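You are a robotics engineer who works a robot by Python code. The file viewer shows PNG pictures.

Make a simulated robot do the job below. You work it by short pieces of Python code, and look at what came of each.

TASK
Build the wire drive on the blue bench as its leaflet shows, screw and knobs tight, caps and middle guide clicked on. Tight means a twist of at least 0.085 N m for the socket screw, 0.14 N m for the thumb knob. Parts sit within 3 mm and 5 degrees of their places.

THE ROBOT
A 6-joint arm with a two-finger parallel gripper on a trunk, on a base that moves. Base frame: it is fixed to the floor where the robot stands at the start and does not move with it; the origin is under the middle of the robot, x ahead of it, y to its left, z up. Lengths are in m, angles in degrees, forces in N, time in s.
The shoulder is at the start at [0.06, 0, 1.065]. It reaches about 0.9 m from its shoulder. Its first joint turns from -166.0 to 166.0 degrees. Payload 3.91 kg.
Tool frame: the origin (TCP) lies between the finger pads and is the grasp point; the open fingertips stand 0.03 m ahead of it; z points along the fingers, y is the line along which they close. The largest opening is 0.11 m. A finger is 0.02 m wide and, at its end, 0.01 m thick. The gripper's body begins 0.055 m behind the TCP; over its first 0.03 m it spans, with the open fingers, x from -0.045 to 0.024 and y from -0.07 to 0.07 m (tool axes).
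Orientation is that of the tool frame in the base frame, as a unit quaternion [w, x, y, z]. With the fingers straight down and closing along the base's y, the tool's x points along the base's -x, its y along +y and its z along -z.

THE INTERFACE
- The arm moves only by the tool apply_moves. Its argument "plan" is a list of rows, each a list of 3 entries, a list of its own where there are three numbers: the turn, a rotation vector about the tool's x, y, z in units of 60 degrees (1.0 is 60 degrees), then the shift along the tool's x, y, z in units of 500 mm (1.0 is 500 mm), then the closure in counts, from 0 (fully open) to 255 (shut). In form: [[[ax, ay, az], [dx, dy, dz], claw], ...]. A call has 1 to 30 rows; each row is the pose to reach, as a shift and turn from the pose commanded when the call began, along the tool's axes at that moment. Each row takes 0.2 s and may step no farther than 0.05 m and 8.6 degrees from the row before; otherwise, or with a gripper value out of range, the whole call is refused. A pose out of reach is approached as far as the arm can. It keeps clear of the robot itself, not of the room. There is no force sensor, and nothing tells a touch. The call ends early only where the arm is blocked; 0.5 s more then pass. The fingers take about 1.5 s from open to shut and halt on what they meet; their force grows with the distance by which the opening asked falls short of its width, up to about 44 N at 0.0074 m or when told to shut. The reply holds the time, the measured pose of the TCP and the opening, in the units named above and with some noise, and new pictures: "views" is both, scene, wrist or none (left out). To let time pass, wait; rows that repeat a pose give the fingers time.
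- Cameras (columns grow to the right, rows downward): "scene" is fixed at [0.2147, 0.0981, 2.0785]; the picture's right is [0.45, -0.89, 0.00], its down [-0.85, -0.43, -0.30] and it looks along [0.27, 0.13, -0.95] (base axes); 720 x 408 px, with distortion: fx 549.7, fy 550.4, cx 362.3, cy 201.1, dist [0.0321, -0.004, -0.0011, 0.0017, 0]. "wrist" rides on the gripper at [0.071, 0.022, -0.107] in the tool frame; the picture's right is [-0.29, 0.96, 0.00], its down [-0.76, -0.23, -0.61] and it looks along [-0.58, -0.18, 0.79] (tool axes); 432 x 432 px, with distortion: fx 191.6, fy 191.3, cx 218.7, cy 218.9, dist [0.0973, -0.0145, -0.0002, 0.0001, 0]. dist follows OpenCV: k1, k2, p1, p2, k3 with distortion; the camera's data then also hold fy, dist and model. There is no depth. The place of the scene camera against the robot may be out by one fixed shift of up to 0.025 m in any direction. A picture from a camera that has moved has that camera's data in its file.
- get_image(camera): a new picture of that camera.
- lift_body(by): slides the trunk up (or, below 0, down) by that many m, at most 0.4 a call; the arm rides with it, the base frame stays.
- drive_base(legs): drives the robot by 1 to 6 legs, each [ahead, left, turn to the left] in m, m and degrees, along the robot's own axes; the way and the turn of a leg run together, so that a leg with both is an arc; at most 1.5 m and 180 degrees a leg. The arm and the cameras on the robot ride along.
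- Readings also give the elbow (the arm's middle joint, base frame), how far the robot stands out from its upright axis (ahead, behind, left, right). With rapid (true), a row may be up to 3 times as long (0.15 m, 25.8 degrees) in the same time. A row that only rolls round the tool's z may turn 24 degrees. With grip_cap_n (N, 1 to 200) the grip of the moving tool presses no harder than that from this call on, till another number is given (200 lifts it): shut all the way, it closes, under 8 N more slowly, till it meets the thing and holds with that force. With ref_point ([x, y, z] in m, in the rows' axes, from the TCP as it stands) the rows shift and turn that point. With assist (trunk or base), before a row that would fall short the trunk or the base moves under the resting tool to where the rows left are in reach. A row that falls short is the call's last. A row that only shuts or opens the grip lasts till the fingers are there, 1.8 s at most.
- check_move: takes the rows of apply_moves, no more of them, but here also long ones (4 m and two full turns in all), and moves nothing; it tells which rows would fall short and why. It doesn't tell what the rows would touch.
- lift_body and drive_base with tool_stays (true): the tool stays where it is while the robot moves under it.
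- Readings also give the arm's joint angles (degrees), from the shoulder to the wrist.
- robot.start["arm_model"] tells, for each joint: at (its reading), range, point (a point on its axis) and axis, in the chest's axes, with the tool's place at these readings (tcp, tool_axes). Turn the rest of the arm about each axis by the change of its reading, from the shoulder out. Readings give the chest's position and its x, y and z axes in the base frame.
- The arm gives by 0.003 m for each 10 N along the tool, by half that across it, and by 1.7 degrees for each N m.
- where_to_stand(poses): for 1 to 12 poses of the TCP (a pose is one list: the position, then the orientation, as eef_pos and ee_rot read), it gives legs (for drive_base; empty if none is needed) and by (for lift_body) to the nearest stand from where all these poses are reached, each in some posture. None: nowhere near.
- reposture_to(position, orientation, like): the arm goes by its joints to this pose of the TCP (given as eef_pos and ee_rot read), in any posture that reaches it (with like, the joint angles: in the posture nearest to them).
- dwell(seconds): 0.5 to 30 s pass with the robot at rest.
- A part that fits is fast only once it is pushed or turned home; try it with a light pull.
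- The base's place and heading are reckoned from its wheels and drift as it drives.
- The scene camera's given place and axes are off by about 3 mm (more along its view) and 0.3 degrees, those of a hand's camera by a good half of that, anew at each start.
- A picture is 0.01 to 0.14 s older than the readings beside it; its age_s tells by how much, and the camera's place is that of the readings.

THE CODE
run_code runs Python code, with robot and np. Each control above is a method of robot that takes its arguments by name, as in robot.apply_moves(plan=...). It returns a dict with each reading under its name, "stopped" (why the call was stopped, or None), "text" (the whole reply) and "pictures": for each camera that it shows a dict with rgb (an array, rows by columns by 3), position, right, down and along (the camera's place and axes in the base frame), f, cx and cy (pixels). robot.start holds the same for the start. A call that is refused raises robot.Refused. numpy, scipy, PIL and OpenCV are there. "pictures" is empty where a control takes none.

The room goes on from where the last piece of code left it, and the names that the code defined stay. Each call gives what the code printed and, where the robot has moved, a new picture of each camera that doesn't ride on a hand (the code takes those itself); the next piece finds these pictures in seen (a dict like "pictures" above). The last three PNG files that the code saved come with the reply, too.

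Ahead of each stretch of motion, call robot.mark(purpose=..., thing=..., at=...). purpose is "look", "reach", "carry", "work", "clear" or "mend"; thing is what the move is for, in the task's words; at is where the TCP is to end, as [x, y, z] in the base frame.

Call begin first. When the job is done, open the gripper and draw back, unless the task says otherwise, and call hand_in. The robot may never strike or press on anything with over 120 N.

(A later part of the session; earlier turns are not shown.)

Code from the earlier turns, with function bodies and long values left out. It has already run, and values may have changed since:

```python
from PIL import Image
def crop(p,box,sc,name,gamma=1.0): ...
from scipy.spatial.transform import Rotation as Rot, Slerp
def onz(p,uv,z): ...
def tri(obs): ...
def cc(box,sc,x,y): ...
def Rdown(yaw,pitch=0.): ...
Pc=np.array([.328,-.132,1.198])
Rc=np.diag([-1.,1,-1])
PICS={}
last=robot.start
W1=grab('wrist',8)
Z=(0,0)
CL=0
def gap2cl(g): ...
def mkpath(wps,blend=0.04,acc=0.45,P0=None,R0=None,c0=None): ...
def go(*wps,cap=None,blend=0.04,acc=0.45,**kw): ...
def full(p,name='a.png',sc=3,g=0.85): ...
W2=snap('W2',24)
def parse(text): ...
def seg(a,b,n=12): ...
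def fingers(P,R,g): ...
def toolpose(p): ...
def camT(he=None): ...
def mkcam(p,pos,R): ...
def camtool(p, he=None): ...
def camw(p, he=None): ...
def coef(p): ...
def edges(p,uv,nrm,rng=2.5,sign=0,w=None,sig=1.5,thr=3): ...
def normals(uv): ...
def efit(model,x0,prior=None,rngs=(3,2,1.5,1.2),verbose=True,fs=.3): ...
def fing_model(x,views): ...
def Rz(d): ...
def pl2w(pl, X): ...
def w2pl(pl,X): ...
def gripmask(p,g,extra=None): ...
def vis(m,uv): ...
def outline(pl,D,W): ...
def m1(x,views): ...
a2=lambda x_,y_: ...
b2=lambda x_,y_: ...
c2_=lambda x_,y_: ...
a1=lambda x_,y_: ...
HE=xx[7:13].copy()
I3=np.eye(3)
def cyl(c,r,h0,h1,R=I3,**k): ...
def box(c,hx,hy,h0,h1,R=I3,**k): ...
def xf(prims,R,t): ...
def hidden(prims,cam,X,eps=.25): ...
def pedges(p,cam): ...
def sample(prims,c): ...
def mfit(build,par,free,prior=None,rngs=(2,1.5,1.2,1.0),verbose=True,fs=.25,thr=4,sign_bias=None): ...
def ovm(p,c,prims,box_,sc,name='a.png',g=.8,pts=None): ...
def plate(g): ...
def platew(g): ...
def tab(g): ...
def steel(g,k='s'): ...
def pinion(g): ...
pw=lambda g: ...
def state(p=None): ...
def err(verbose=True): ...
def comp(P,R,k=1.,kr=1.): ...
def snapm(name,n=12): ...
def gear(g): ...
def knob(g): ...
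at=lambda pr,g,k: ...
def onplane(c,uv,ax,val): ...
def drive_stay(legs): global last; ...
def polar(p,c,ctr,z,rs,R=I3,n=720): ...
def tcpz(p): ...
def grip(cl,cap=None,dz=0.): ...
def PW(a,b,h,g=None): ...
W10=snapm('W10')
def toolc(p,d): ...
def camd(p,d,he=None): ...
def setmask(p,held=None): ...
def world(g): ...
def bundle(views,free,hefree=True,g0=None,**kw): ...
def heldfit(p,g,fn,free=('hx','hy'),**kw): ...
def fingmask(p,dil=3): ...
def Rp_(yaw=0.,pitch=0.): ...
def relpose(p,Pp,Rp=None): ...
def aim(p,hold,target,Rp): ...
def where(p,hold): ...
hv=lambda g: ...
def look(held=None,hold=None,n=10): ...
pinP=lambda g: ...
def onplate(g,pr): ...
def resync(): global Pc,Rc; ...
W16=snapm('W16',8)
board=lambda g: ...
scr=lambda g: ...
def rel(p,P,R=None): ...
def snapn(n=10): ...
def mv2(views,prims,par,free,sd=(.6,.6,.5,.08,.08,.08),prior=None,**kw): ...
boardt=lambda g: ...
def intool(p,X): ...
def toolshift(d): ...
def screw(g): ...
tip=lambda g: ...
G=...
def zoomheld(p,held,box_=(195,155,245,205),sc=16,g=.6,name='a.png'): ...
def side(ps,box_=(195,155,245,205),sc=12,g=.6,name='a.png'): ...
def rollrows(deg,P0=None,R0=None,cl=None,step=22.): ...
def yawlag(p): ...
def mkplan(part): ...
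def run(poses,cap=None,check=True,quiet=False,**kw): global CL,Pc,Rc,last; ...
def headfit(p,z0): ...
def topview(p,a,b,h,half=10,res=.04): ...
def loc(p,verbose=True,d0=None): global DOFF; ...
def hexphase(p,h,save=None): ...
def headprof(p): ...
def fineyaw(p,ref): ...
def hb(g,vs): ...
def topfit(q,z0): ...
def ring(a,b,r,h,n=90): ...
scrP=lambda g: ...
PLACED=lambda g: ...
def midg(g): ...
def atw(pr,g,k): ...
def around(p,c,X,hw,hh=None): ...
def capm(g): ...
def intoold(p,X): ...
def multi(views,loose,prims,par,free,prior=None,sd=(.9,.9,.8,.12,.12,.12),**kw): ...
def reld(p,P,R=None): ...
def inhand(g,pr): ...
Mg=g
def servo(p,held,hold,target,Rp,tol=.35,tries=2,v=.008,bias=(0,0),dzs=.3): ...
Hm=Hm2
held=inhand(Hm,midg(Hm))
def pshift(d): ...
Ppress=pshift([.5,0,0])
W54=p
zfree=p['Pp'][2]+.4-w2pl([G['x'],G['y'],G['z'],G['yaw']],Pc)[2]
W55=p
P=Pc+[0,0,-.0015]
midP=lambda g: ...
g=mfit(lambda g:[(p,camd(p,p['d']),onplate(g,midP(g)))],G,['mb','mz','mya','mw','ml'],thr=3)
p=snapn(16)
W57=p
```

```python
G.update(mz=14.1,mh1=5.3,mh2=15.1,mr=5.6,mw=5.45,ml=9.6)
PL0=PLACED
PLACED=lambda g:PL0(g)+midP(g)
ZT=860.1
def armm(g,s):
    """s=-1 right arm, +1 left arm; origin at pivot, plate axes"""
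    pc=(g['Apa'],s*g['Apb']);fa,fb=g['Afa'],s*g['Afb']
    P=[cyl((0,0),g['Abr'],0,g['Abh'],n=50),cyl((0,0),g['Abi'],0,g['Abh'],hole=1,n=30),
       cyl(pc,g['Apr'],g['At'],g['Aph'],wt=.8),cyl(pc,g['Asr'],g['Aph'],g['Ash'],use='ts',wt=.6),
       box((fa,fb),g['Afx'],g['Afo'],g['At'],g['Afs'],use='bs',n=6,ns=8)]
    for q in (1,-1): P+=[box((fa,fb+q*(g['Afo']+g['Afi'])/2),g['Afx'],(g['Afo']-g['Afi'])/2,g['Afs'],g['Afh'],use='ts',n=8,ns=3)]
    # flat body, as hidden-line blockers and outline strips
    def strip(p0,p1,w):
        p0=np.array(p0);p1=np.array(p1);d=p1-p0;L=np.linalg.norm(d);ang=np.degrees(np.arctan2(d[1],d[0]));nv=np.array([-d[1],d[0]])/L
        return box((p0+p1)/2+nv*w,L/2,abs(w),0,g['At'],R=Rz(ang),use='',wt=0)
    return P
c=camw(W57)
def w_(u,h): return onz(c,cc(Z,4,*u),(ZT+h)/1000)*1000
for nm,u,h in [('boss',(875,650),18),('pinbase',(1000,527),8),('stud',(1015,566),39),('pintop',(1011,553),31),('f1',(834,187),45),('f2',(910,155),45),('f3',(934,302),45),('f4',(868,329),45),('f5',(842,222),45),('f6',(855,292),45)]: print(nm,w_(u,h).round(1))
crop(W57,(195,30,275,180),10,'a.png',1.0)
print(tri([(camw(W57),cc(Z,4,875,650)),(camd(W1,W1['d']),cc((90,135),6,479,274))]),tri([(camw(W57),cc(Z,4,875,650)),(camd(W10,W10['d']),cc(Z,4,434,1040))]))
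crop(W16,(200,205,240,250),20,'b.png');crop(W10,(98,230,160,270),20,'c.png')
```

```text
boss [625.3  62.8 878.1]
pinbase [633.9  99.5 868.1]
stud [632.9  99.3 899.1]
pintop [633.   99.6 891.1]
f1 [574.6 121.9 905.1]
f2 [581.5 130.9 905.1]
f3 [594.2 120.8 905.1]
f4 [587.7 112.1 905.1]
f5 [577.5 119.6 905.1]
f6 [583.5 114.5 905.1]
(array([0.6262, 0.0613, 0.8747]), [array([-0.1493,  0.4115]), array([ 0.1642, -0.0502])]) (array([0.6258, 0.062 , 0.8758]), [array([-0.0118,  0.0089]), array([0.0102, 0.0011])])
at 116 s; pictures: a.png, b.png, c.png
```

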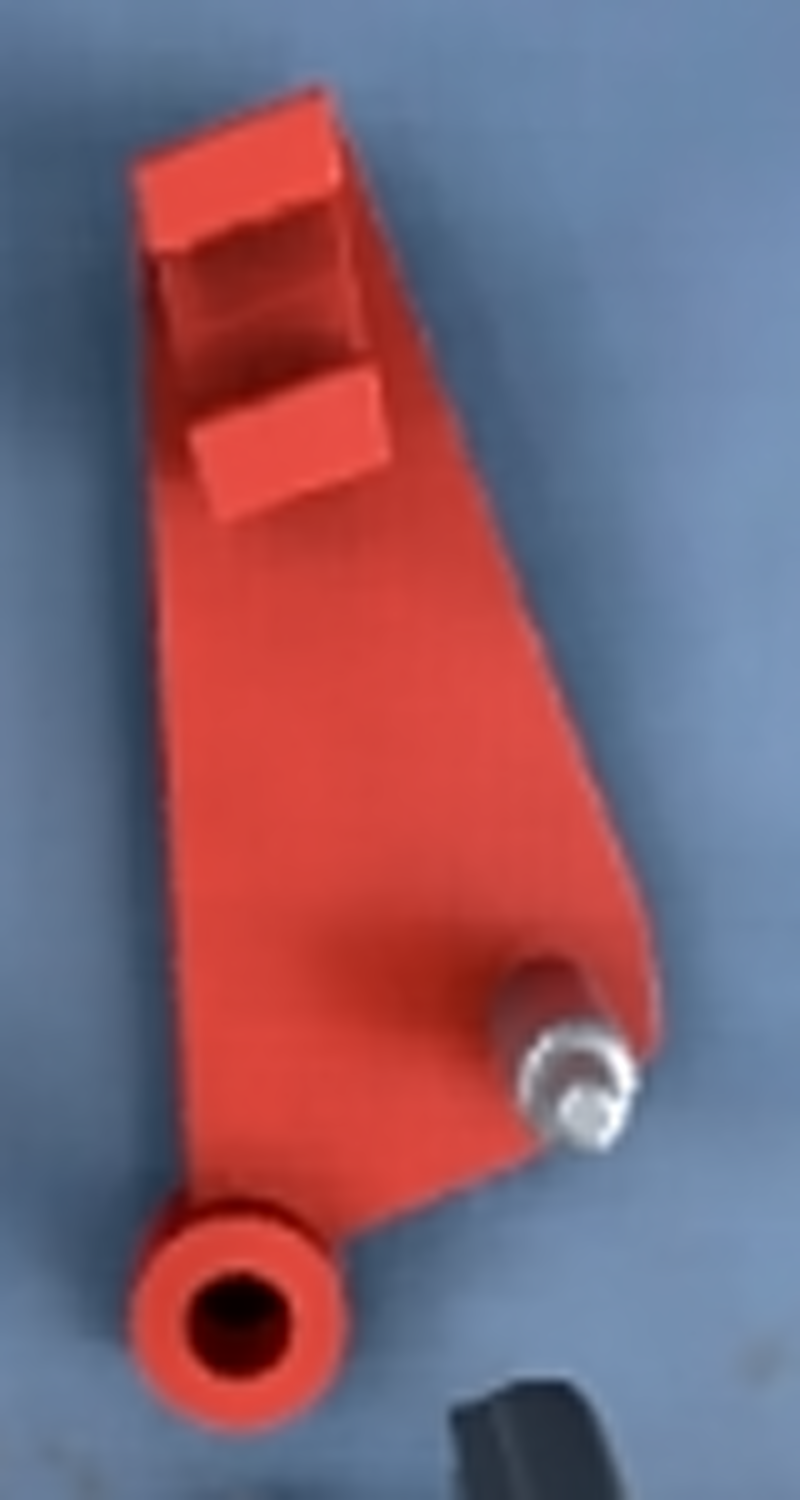

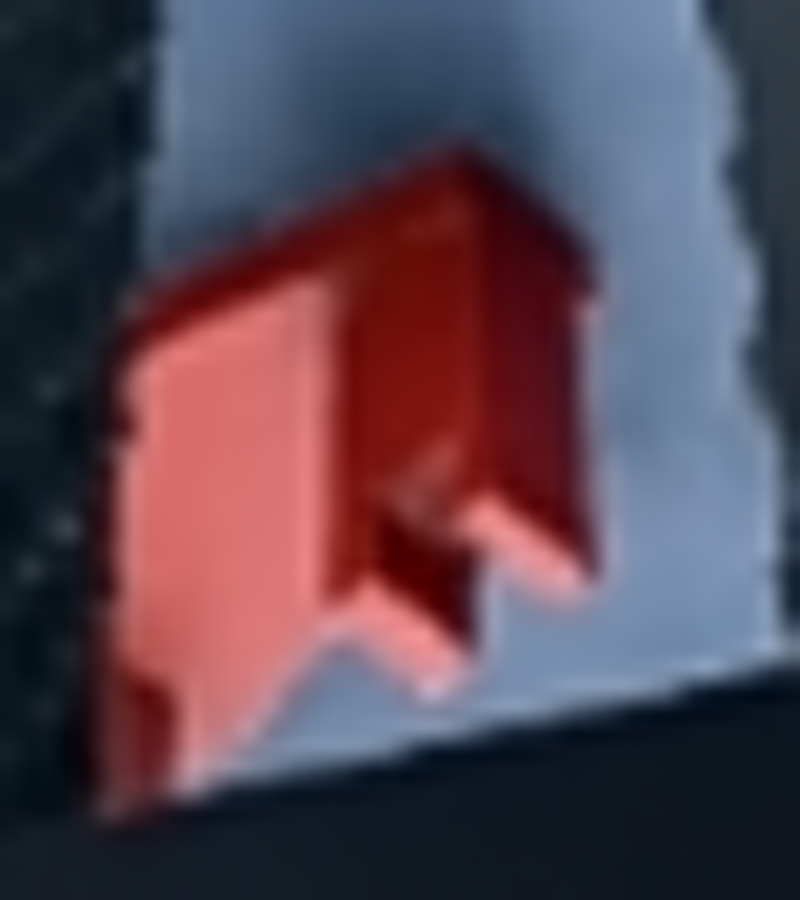

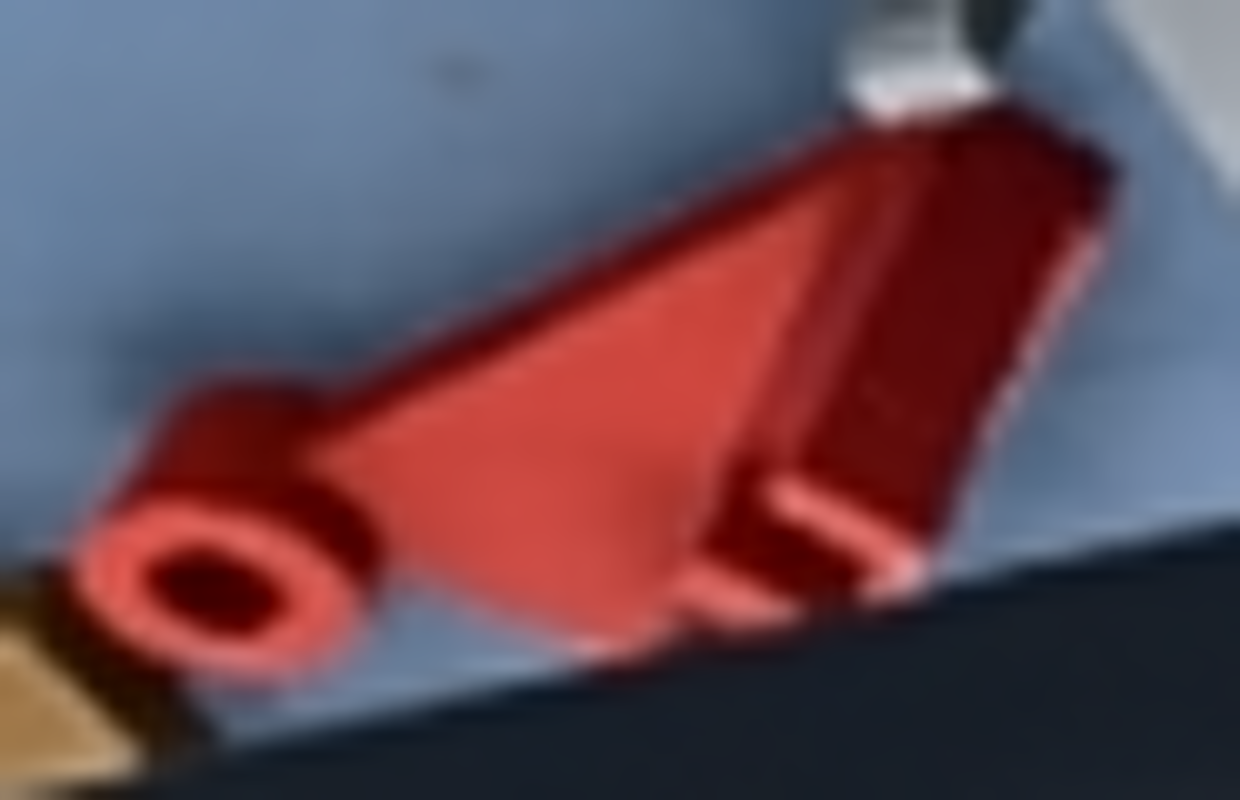

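```python
Am=dict(Apa=-33.6,Apb=18.,Afa=-22.,Afb=70.,Abr=10.5,Abh=17.,Abi=5.1,Apr=4.8,At=7.5,Aph=31.,Asr=2.5,Ash=39.,Afx=5.6,Afo=8.3,Afi=4.3,Afs=36.,Afh=45.,zt=ZT,ax=625.8,ay=62.2)
yaw_=np.degrees(np.arctan2(121.4-62.2,584.5-625.8))-np.degrees(np.arctan2(-70,-22));Am['ayaw']=yaw_;print(yaw_)
fr=[k for k in Am if k!='zt']
Am=multi([W1,W2,W10,W16],[W57],lambda g:atw(armm(g,-1),g,'a'),Am,[k for k in fr if k!='Apb'],prior={k:3 for k in fr},thr=4,rngs=(3,2.5,2,1.5,1,1))
a=ovm(W57,camd(W57,W57['d']),atw(armm(Am,-1),Am,'a'),(195,30,275,180),6,None,g=1)
b=ovm(dict(W10,gm=W10['gm']*0),camd(W10,W10['d']),atw(armm(Am,-1),Am,'a'),(98,220,160,280),15,None)
Image.fromarray(np.hstack([a,b])).save('a.png')
```

```text
232.34817012017982
n 871 mad 0.115 Apa=-33.84(0.17) Afa=-21.51(0.44) Afb=69.99(0.26) Abr=10.50(0.06) Abh=12.90(0.28) Abi=5.21(0.08) Apr=4.57(0.09) At=0.17(0.44) Aph=29.65(0.89) Asr=2.47(0.15) Ash=38.68(0.92) Afx=5.92(0.05) Afo=8.08(0.08) Afi=3.87(0.05) Afs=36.00(3.00) Afh=41.91(0.32) ax=628.03(0.25) ay=60.44(0.18) ayaw=232.25(0.35) dx0=1.80(0.23) dy0=-1.27(0.17) dz0=-1.43(0.50) drx0=0.05(0.11) dry0=-0.04(0.12) drz0=0.07(0.10)
at 116 s; pictures: a.png
```

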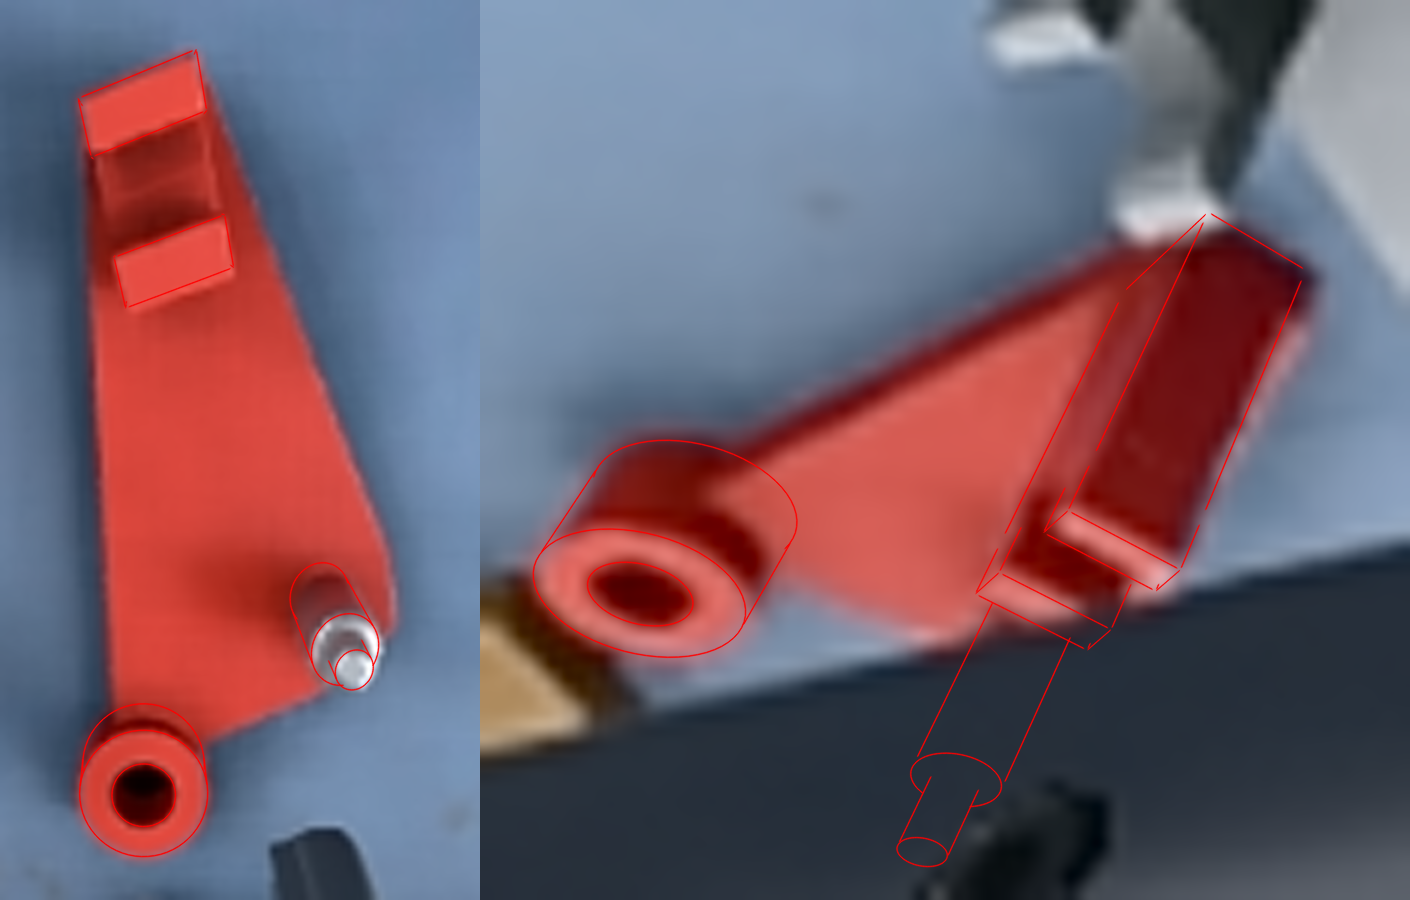

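```python
c=camd(W57,W57['d'])
for u in [(345,1243),(540,1160),(655,1050),(660,980),(630,880),(345,135),(190,1190),(150,440)]:
    X=onz(c,cc((195,30),10,*u),(ZT+7)/1000)*1000;print(u,((X-[Am['ax'],Am['ay'],ZT])@Rz(Am['ayaw'])).round(1))
Am.update(Abh=14.,At=7.,Afh=43.,Aph=31.,Ash=39.)
def armm(g,s):
    pc=(g['Apa'],s*g['Apb']);fa,fb=g['Afa'],s*g['Afb']
    P=[cyl((0,0),g['Abr'],0,g['Abh'],n=50,use='ts'),cyl((0,0),g['Abi'],0,g['Abh'],hole=1,n=30),
       cyl(pc,g['Apr'],g['At'],g['Aph'],wt=.8),cyl(pc,g['Asr'],g['Aph'],g['Ash'],use='ts',wt=.6),
       box((fa,fb),g['Afx'],g['Afo'],g['At'],g['Afs'],use='s',n=6,ns=8,wt=.5)]
    for q in (1,-1): P+=[box((fa,fb+q*(g['Afo']+g['Afi'])/2),g['Afx'],(g['Afo']-g['Afi'])/2,g['Afs'],g['Afh'],use='t',n=8,ns=3)]
    return P
Ar=mfit(lambda g:[(W57,camw(W57),atw(armm(g,-1),g,'a'))],dict(Am,ax=626.5,ay=61.5),['ax','ay','ayaw','Apa','Apb','Abr','Abi','Afa','Afb','Afx','Afo','Afi','At'],prior=dict(Afa=.05),thr=4)
```

```text
(345, 1243) [-11.7  -2.9   7. ]
(540, 1160) [-31.5  -5.2   7. ]
(655, 1050) [-43.4 -11.8   7. ]
(660, 980) [-44.6 -17.5   7. ]
(630, 880) [-43.1 -26.1   7. ]
(345, 135) [-29.9 -77.2   7. ]
(190, 1190) [  1.5 -11.9   7. ]
(150, 440) [-11.6 -65.6   7. ]
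n 253 mad 0.100 ax=626.25(0.07) ay=61.48(0.07) ayaw=232.07(0.08) Apa=-33.94(0.11) Apb=17.97(0.17) Abr=10.57(0.06) Abi=5.25(0.09) Afa=-21.51(0.05) Afb=70.22(0.09) Afx=5.94(0.06) Afo=8.09(0.08) Afi=3.88(0.05) At=7.25(0.98)
at 116 s; pictures: none, as the robot has not moved
```

```python
def armpt(g,s,a,b,h): return Rz(g['ayaw'])@np.array([a,s*b,h])+[g['ax'],g['ay'],g['zt']]
pinw=armpt(Ar,-1,Ar['Apa'],Ar['Apb'],0);ywp=Ar['ayaw']+150-360;print(pinw,ywp)
robot.mark(purpose='reach',thing='right red arm',at=[float(pinw[0]/1000),float(pinw[1]/1000),.902])
P,R=rel(W57,[pinw[0]/1000,pinw[1]/1000,.9025],Rdown(ywp))
go(dict(P=P+[0,0,.036],R=R,cl=gap2cl(.024),b=.008),dict(P=P,v=.015))
p=snapn(16);W58=p
Ar=multi([],[W57,W58],lambda g:atw(armm(g,-1),g,'a'),Ar,['ax','ay','ayaw','Apa','Apb','Abr','Abi','Abh','Afb','Afx','Afo','Afi','Afh','Aph','Ash','Apr'],prior=dict(Abh=1.5,Afh=1.5,Aph=1.,Ash=1.),thr=4,rngs=(3,2.5,2,1.5,1,1),sd=(.8,.8,.5,.1,.1,.1))
print('pin foot in tool',intoold(W58,armpt(Ar,-1,Ar['Apa'],Ar['Apb'],0)),'pivot',intoold(W58,armpt(Ar,-1,0,0,0)))
ovm(W58,camd(W58,W58['d']),atw(armm(Ar,-1),Ar,'a'),(120,20,380,240),6,g=1);
```

```text
[632.9476  99.3031 860.1   ] 22.06587030566311
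t 118.6 gap 0.0242 q [29.4, 41.4, 0.0, 91.6, -0.1, 47.3, -30.7] meas-cmd [-1.1 -0.8  0.6] [-0.08  0.24 -0.04]
  W58 [633.9  97.  901.5]
n 524 mad 0.109 ax=626.63(0.62) ay=61.12(0.60) ayaw=232.09(0.12) Apa=-34.02(0.11) Apb=17.55(0.27) Abr=10.54(0.06) Abi=5.29(0.06) Abh=14.44(0.60) Afb=70.01(0.33) Afx=5.90(0.05) Afo=8.28(0.07) Afi=3.93(0.04) Afh=41.93(0.55) Aph=30.17(0.38) Ash=38.40(0.42) Apr=4.83(0.06) dx0=0.44(0.57) dy0=-0.49(0.57) dz0=0.07(0.41) drx0=0.01(0.09) dry0=-0.01(0.10) drz0=0.00(0.09) dx1=-0.44(0.57) dy1=0.49(0.57) dz1=0.02(0.32) drx1=0.02(0.09) dry1=0.04(0.10) drz1=-0.01(0.09)
pin foot in tool [-0.9476  0.9653 41.3744] pivot [ 19.6285 -31.3093  41.4084]
at 119 s; pictures: scene, a.png
```

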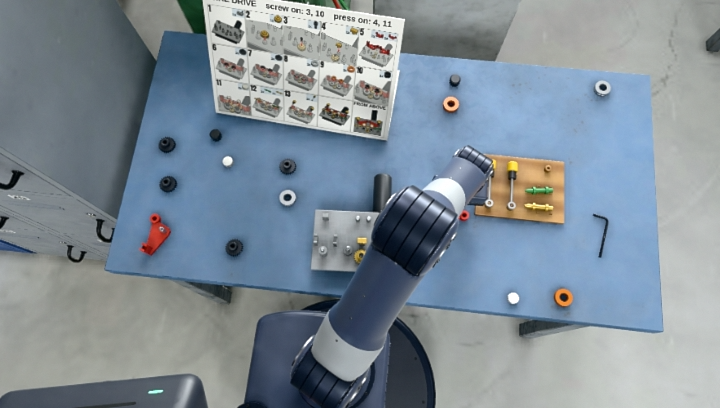

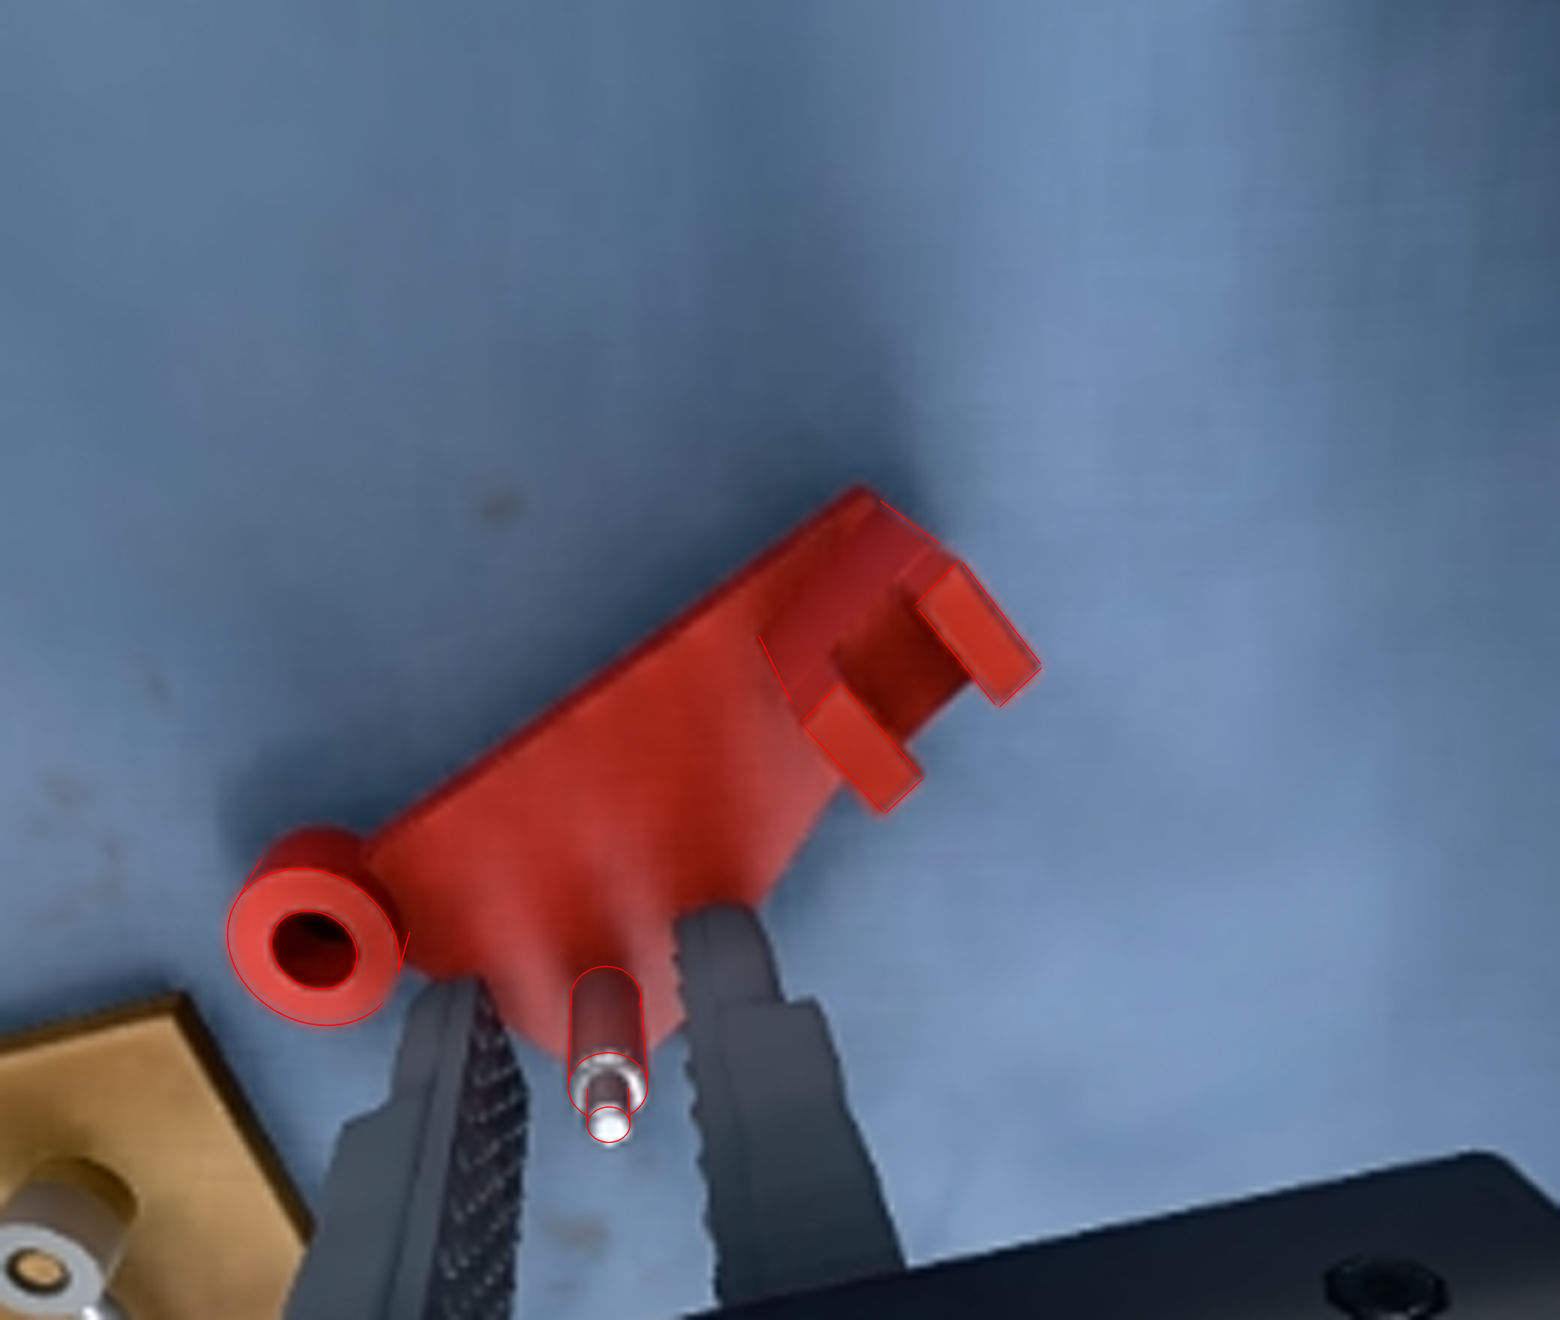

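```python
P=toolshift([-.5,1.0,0]);run([(P,Rc,CL),(P,Rc,255)],cap=35)
assert .006<last['finger_gap']<.011
p=snapn(12);W59=p
for k in Am:
    if k[0]=='A': Am[k]=Ar[k]
Ha=dict(Am,hx=19.6+.5,hy=-32.4,hz=41.5,rx=0.,ry=0.,rz=-150.)
armR=lambda g:armm(g,-1)
Ha=heldfit(p,Ha,armR,free=('hx','hy','rz'),thr=4,rngs=(3,2,1.5,1))
zs=[toolpose(q)[0][2]*1000 for q in (W58,W59)]+[q['rd']['eef_pos'][2]*1000 for q in (W58,W59)];print(np.array(zs)-ZT)
robot.mark(purpose='carry',thing='right red arm',at=[float(v) for v in PW(13.4,-30,41.5)])
ywT=G['yaw']+150.9
go(dict(P=Pc+[0,0,.03],v=.02,b=.015),dict(P=PW(70,-150,108),R=Rdown(85),b=.05),dict(P=PW(13.4,-30,104),R=Rdown(ywT),b=.012),dict(P=PW(13.4,-30,73),v=.015))
held=inhand(Ha,armR(Ha));p=look(held,hv(Ha))
Ha2=heldfit(p,Ha,armR,free=('hx','hy','hz','rz','rx','ry'),prior=dict(rx=1,ry=1,hz=1),thr=4)
a=ovm(p,camd(p,p['d']),world(G),(100,20,400,250),6,None,g=1);Image.fromarray(a).save('a.png')
```

```text
t 120.0 gap 0.0086 q [29.4, 41.3, 0.0, 91.7, 0.2, 47.0, -30.8] meas-cmd [ 0.8 -1.3 -0.2] [-0.04  0.01 -0.04]
  W59 [635.1  98.  901.8]
n 226 mad 0.149 hx=20.82(0.05) hy=-32.31(0.03) rz=-149.96(0.06)
[41.3562 41.6921 41.5    40.7   ]
t 125.5 gap 0.0086 q [11.2, 13.9, 0.0, 116.5, 0.2, 49.9, -165.9] meas-cmd [-1.9  0.4 -0.4] [0.13 0.34 0.13]
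  loc n 619 mad 0.25 d [-1.4 -0.6 -1.1 -0.1  0.4  0.2] | tool [ 13.   -30.25  73.5 ] yaw 151.14 zaxis(deg) [-0.61  0.42]
  held at [ 46.39 -11.7   31.78]
  true-cmd [-0.4  -0.25  0.5 ] W60
n 229 mad 0.126 hx=20.74(0.10) hy=-32.60(0.09) hz=42.27(0.14) rz=-150.24(0.14) rx=0.68(0.20) ry=0.29(0.29)
at 126 s; pictures: scene, a.png
```

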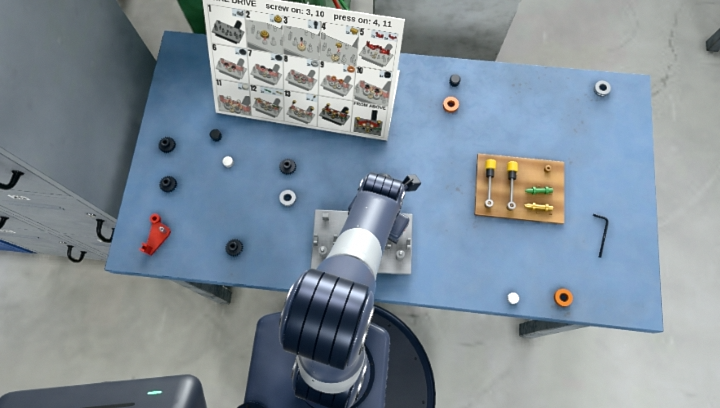

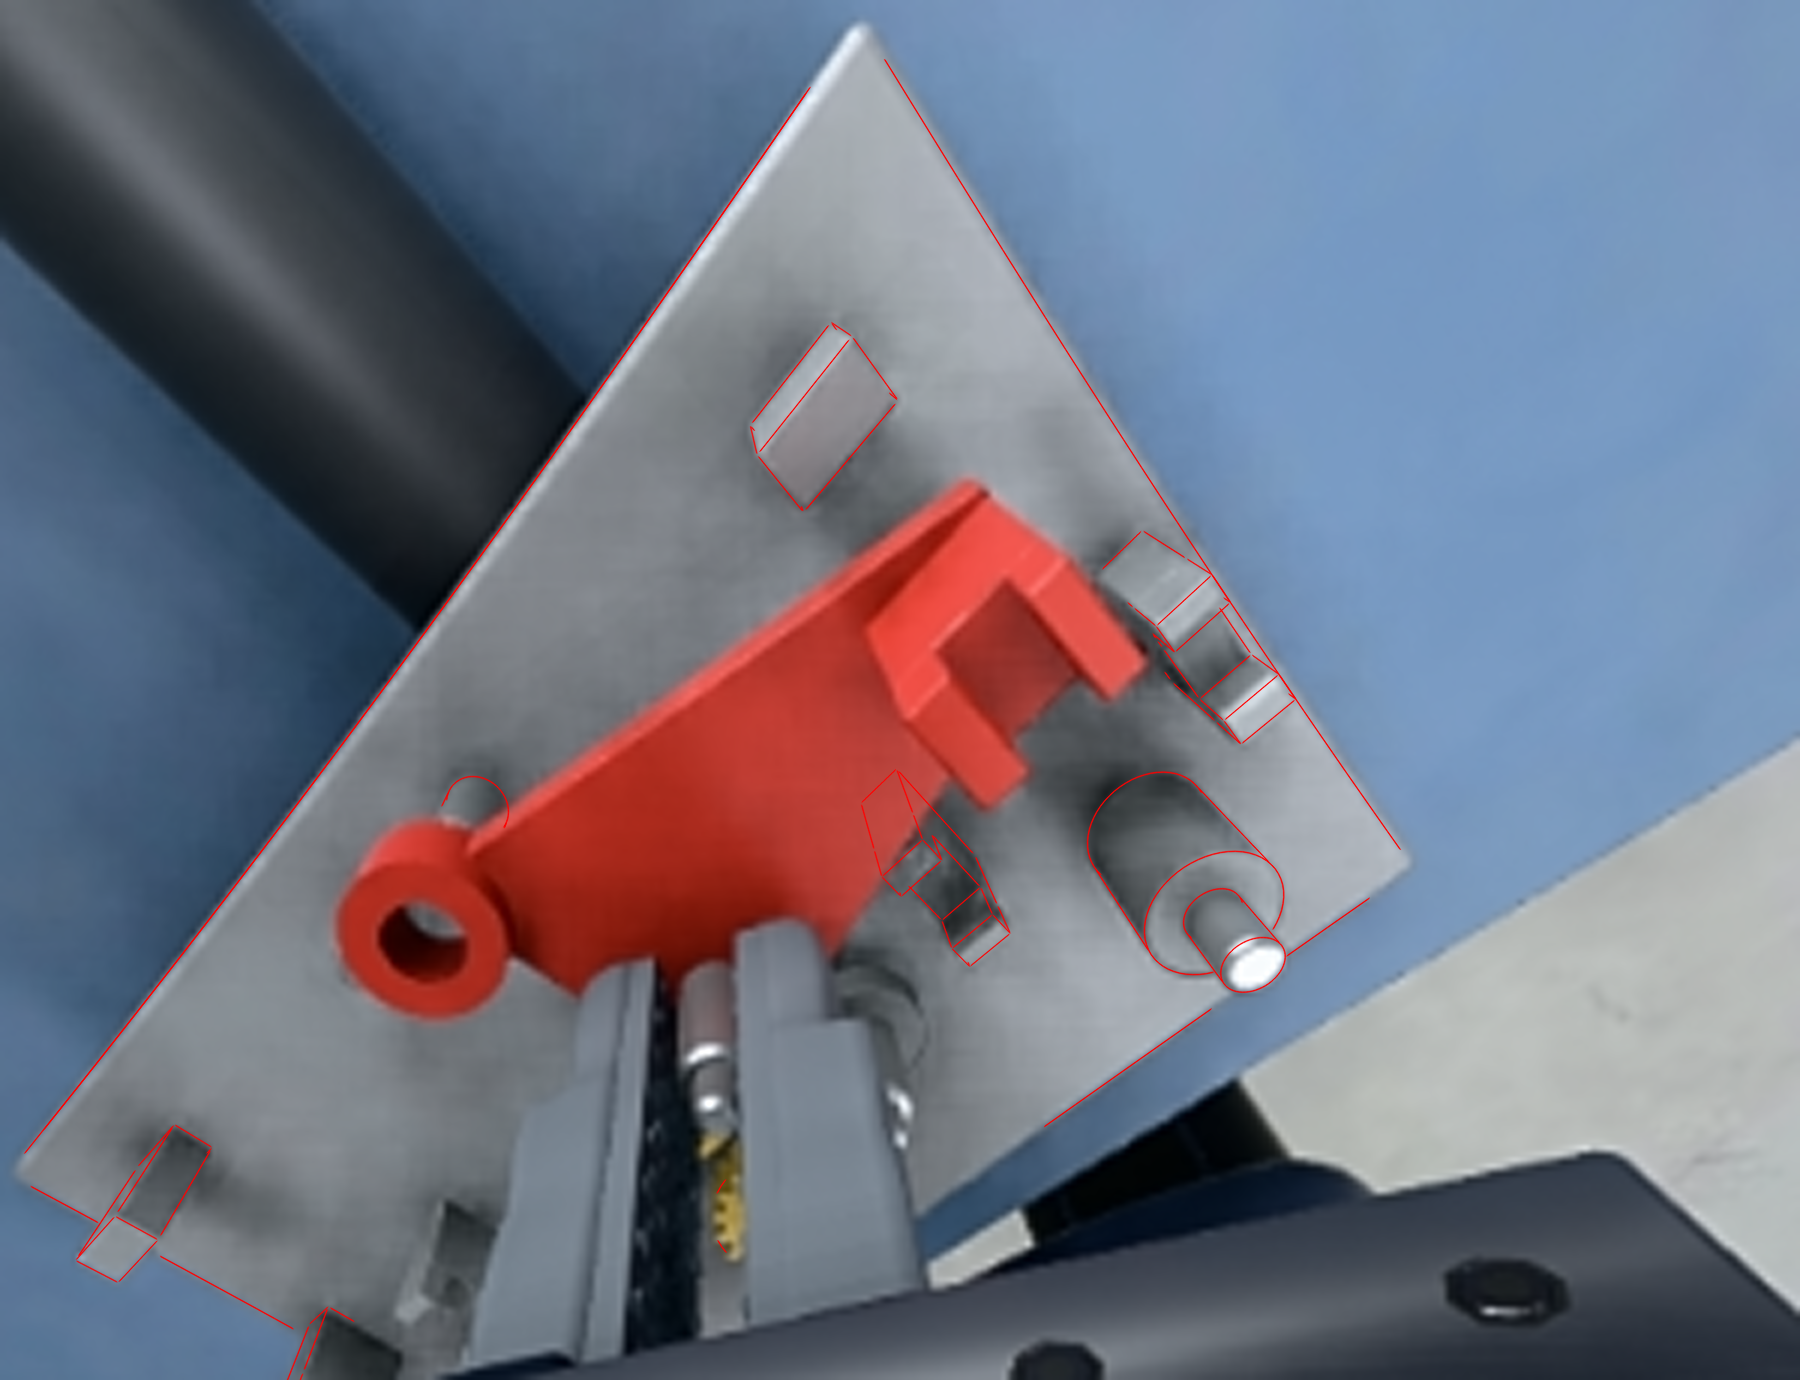

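```python
def armbody(g,s):
    pts=[(1.5,11.9),(-11.7,2.9),(-31.5,5.2),(-43.4,11.8),(-44.6,17.5),(-43.1,26.1),(-28.5,78.2),(-14.5,78.2)]
    return np.array([(a,s*b,h) for a,b in pts for h in (0,g['At'])])
def setmask(p,held=None):
    ex=[]
    for q in held or []:
        if q.get('hole'): continue
        if 'pts' in q: X=q['pts']
        elif q['t']=='c': th=np.arange(16)*np.pi/8;X=np.array([(q['r']*np.cos(a),q['r']*np.sin(a),h) for a in th for h in(q['h0'],q['h1'])])
        else: X=np.array([(a*q['hx'],b*q['hy'],h) for a in(1,-1) for b in(1,-1) for h in(q['h0'],q['h1'])])
        ex.append((X@q['R'].T+q['c'])/1000)
    p['gm']=gripmask(p,p['rd']['finger_gap'],ex)
def armheld(g,s): return inhand(g,armm(g,s)+[box((0,0),.1,.1,0,.1,use='t',wt=0,pts=armbody(g,s))])
W60=p;setmask(p,armheld(Ha,-1));loc(p)
ks=[k for k in PICS if k[1:].isdigit() and int(k[1:])>=22 and 'Pp' in PICS[k] and k!='W47']
A_=[];b_=[]
for k in ks:
    q=PICS[k];R=toolpose(q)[1];A_.append(np.c_[I3,R]);b_.append(q['d'])
A_=np.vstack(A_);b_=np.array(b_)
for nm,y in (('pos',b_[:,:3]),('rot',b_[:,3:])):
    M=A_[:,[0,1,2,3,4]];sol=np.linalg.lstsq(M,y.ravel(),rcond=None)[0];print(nm,'world',sol[:3].round(2),'tool xy',sol[3:].round(2),'rms',(y.ravel()-M@sol).reshape(-1,3).std(0).round(2))
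print(HE)
```

```text
loc n 601 mad 0.24 d [-1.3 -0.6 -1.1 -0.1  0.4  0.2] | tool [ 13.03 -30.27  73.47] yaw 151.14 zaxis(deg) [-0.63  0.44]
pos world [-0.3  -0.61 -0.6 ] tool xy [-0.5   0.17] rms [0.58 0.46 0.65]
rot world [-0.02 -0.08  0.14] tool xy [0.1  0.08] rms [0.15 0.22 0.1 ]
[ 0.7168 -0.8629 -0.3547 -0.1079 -0.2581  0.0099]
at 126 s; pictures: none, as the robot has not moved
```

```python
dHE=np.array([-.5,.17,0])
for k,q in PICS.items():
    if 'd' in q: q['d']=q['d'].copy();q['d'][:3]-=toolpose(q)[1]@dHE
HE[:3]+=dHE;DOFF=np.array([-.3,-.6,-.6,0,0,.14])
loc(p)
Ha=heldfit(p,dict(Ha,hz=41.8,hx=20.3),armR,free=('hx','hy','rz'),thr=4)
def heldpt(g,v): return (inhand(g,[cyl(v,1,0,1)])[0]['c'])
def armyaw(p,g,s):
    piv=where(p,hv(g));pin_=where(p,heldpt(g,(g['Apa'],s*g['Apb'],0)));fk=where(p,heldpt(g,(g['Afa'],s*g['Afb'],0)))
    want=np.degrees(np.arctan2(s*(30.06-G['bp']),13.5-G['ap']));have=np.degrees(np.arctan2(*(pin_-piv)[1::-1]))
    print('  pivot',piv.round(2),'pin',pin_.round(2),'fork',fk.round(2),'turn needed %.2f'%((want-have+180)%360-180));return (want-have+180)%360-180
dy=armyaw(p,Ha,-1)
held=armheld(Ha,-1)
Rt=Rz(dy)@Rot.from_rotvec([-.2,-.35,0],degrees=True).as_matrix()@p['Rp']
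p=servo(p,held,hv(Ha),[G['ap'],-G['bp'],21.3],Rt,bias=(-.2,0));armyaw(p,Ha,-1)
zoomheld(p,held,(140,120,220,200),11,.8)
```

```text
loc n 601 mad 0.24 d [-0.8 -0.5 -1.1 -0.1  0.4  0.2] | tool [ 13.55 -30.36  73.46] yaw 151.14 zaxis(deg) [-0.63  0.44]
n 225 mad 0.151 hx=20.34(0.05) hy=-32.11(0.03) rz=-150.16(0.07)
  pivot [ 46.4  -11.74  31.44] pin [ 12.69 -29.86  31.67] fork [ 26.07 -82.11  31.12] turn needed 0.01
  loc n 619 mad 0.24 d [ 0.1 -0.8 -0.4  0.   0.4  0.1] | tool [ 13.75 -30.64  62.84] yaw 151.08 zaxis(deg) [-0.29  0.07]
  held at [ 46.86 -12.32  20.89]
  true-cmd [ 0.27 -0.44  0.12] W61
  pivot [ 46.86 -12.32  20.89] pin [ 13.14 -30.41  21.04] fork [ 26.48 -82.66  20.91] turn needed 0.07
at 127 s; pictures: scene, a.png
```

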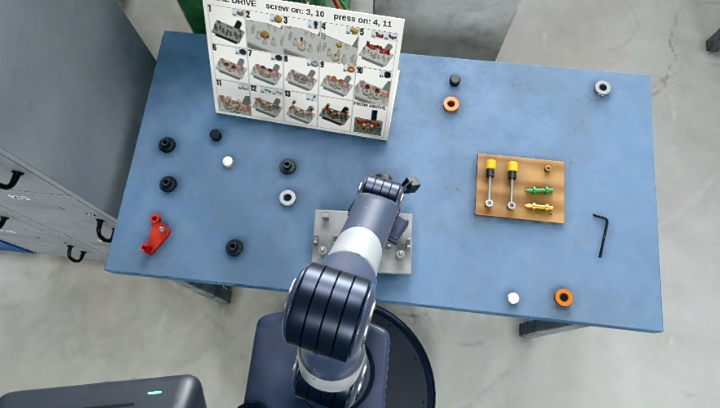

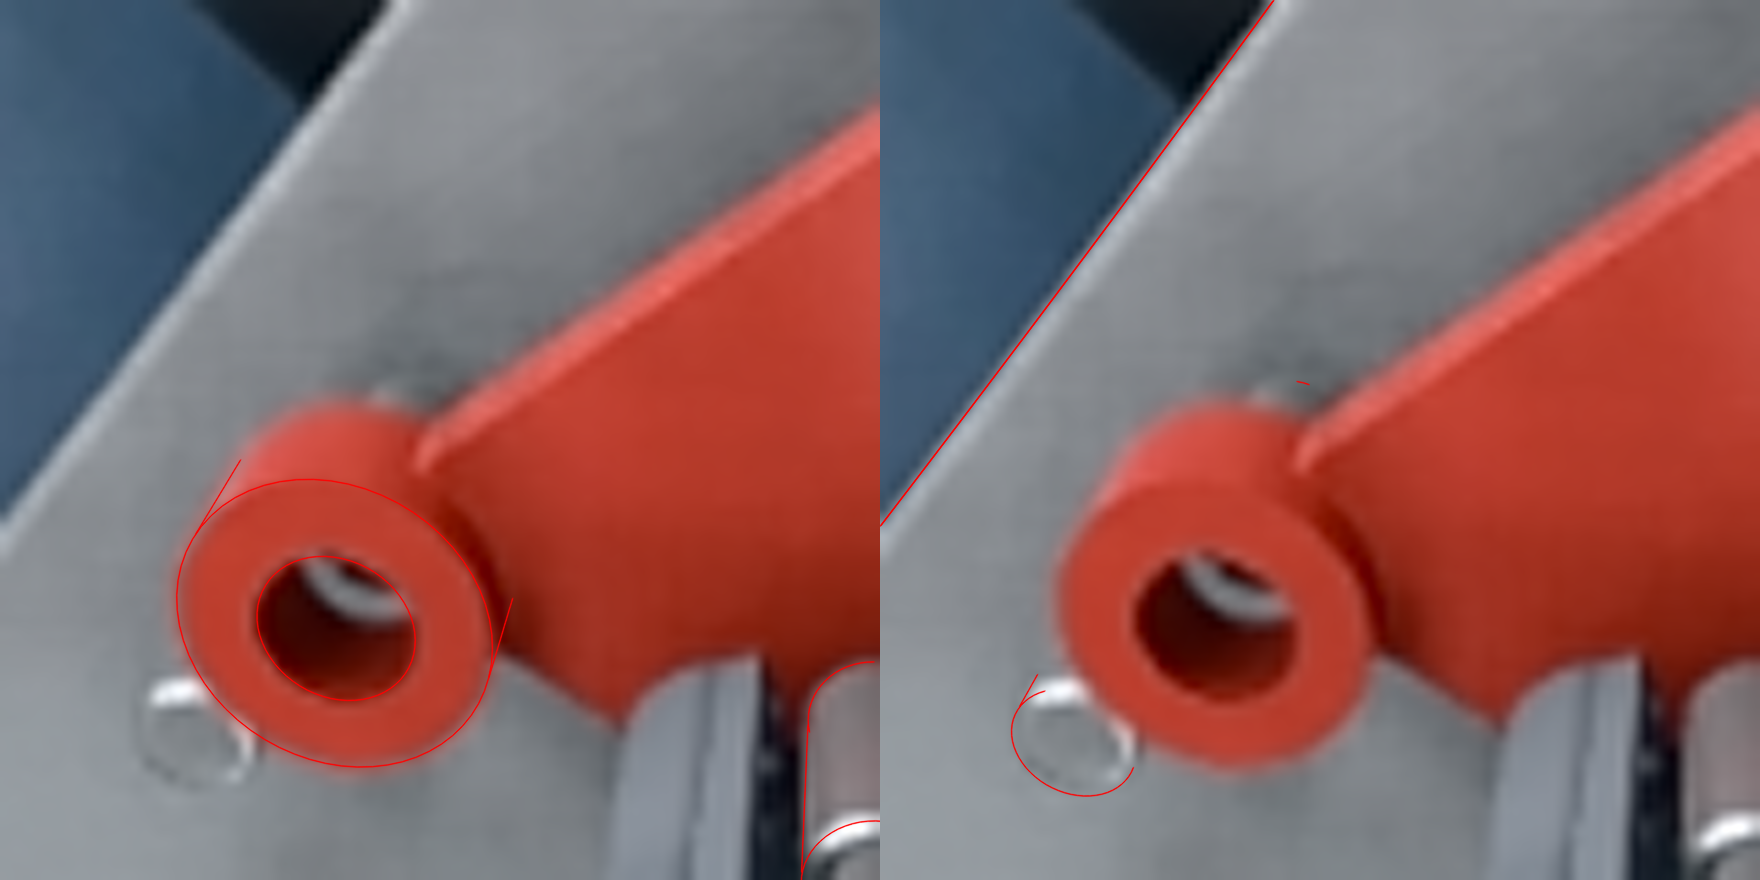

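```python
held=armheld(Ha,-1)
robot.mark(purpose='carry',thing='right red arm',at=list(PW(13.4,-30.06,41.8)))
P,R=aim(p,hv(Ha),[46.94,-12.07,14.5],p['Rp'])
go(dict(P=P,R=R,v=.008))
p=look(held,hv(Ha));armyaw(p,Ha,-1)
Hb=heldfit(p,Ha,armR,free=('hx','hy','rz'))
zoomheld(p,held,(150,110,300,230),6);full(p,'b.png')
```

```text
t 127.9 gap 0.0086 q [11.2, 16.2, 0.0, 117.7, 0.0, 45.8, -165.9] meas-cmd [-0.1 -0.2 -0.6] [0.02 0.06 0.24]
  loc n 630 mad 0.23 d [-0.5  0.4  0.1  0.1  0.3  0.2] | tool [ 13.97 -30.73  56.78] yaw 151.22 zaxis(deg) [-0.05  0.08]
  held at [ 47.21 -12.32  14.98]
  true-cmd [ 0.4  -0.78  0.45] W62
  pivot [ 47.21 -12.32  14.98] pin [ 13.53 -30.5   14.98] fork [ 27.   -82.72  14.9 ] turn needed -0.07
n 225 mad 0.147 hx=20.12(0.05) hy=-32.26(0.03) rz=-149.72(0.07)
at 128 s; pictures: scene, a.png, b.png
```

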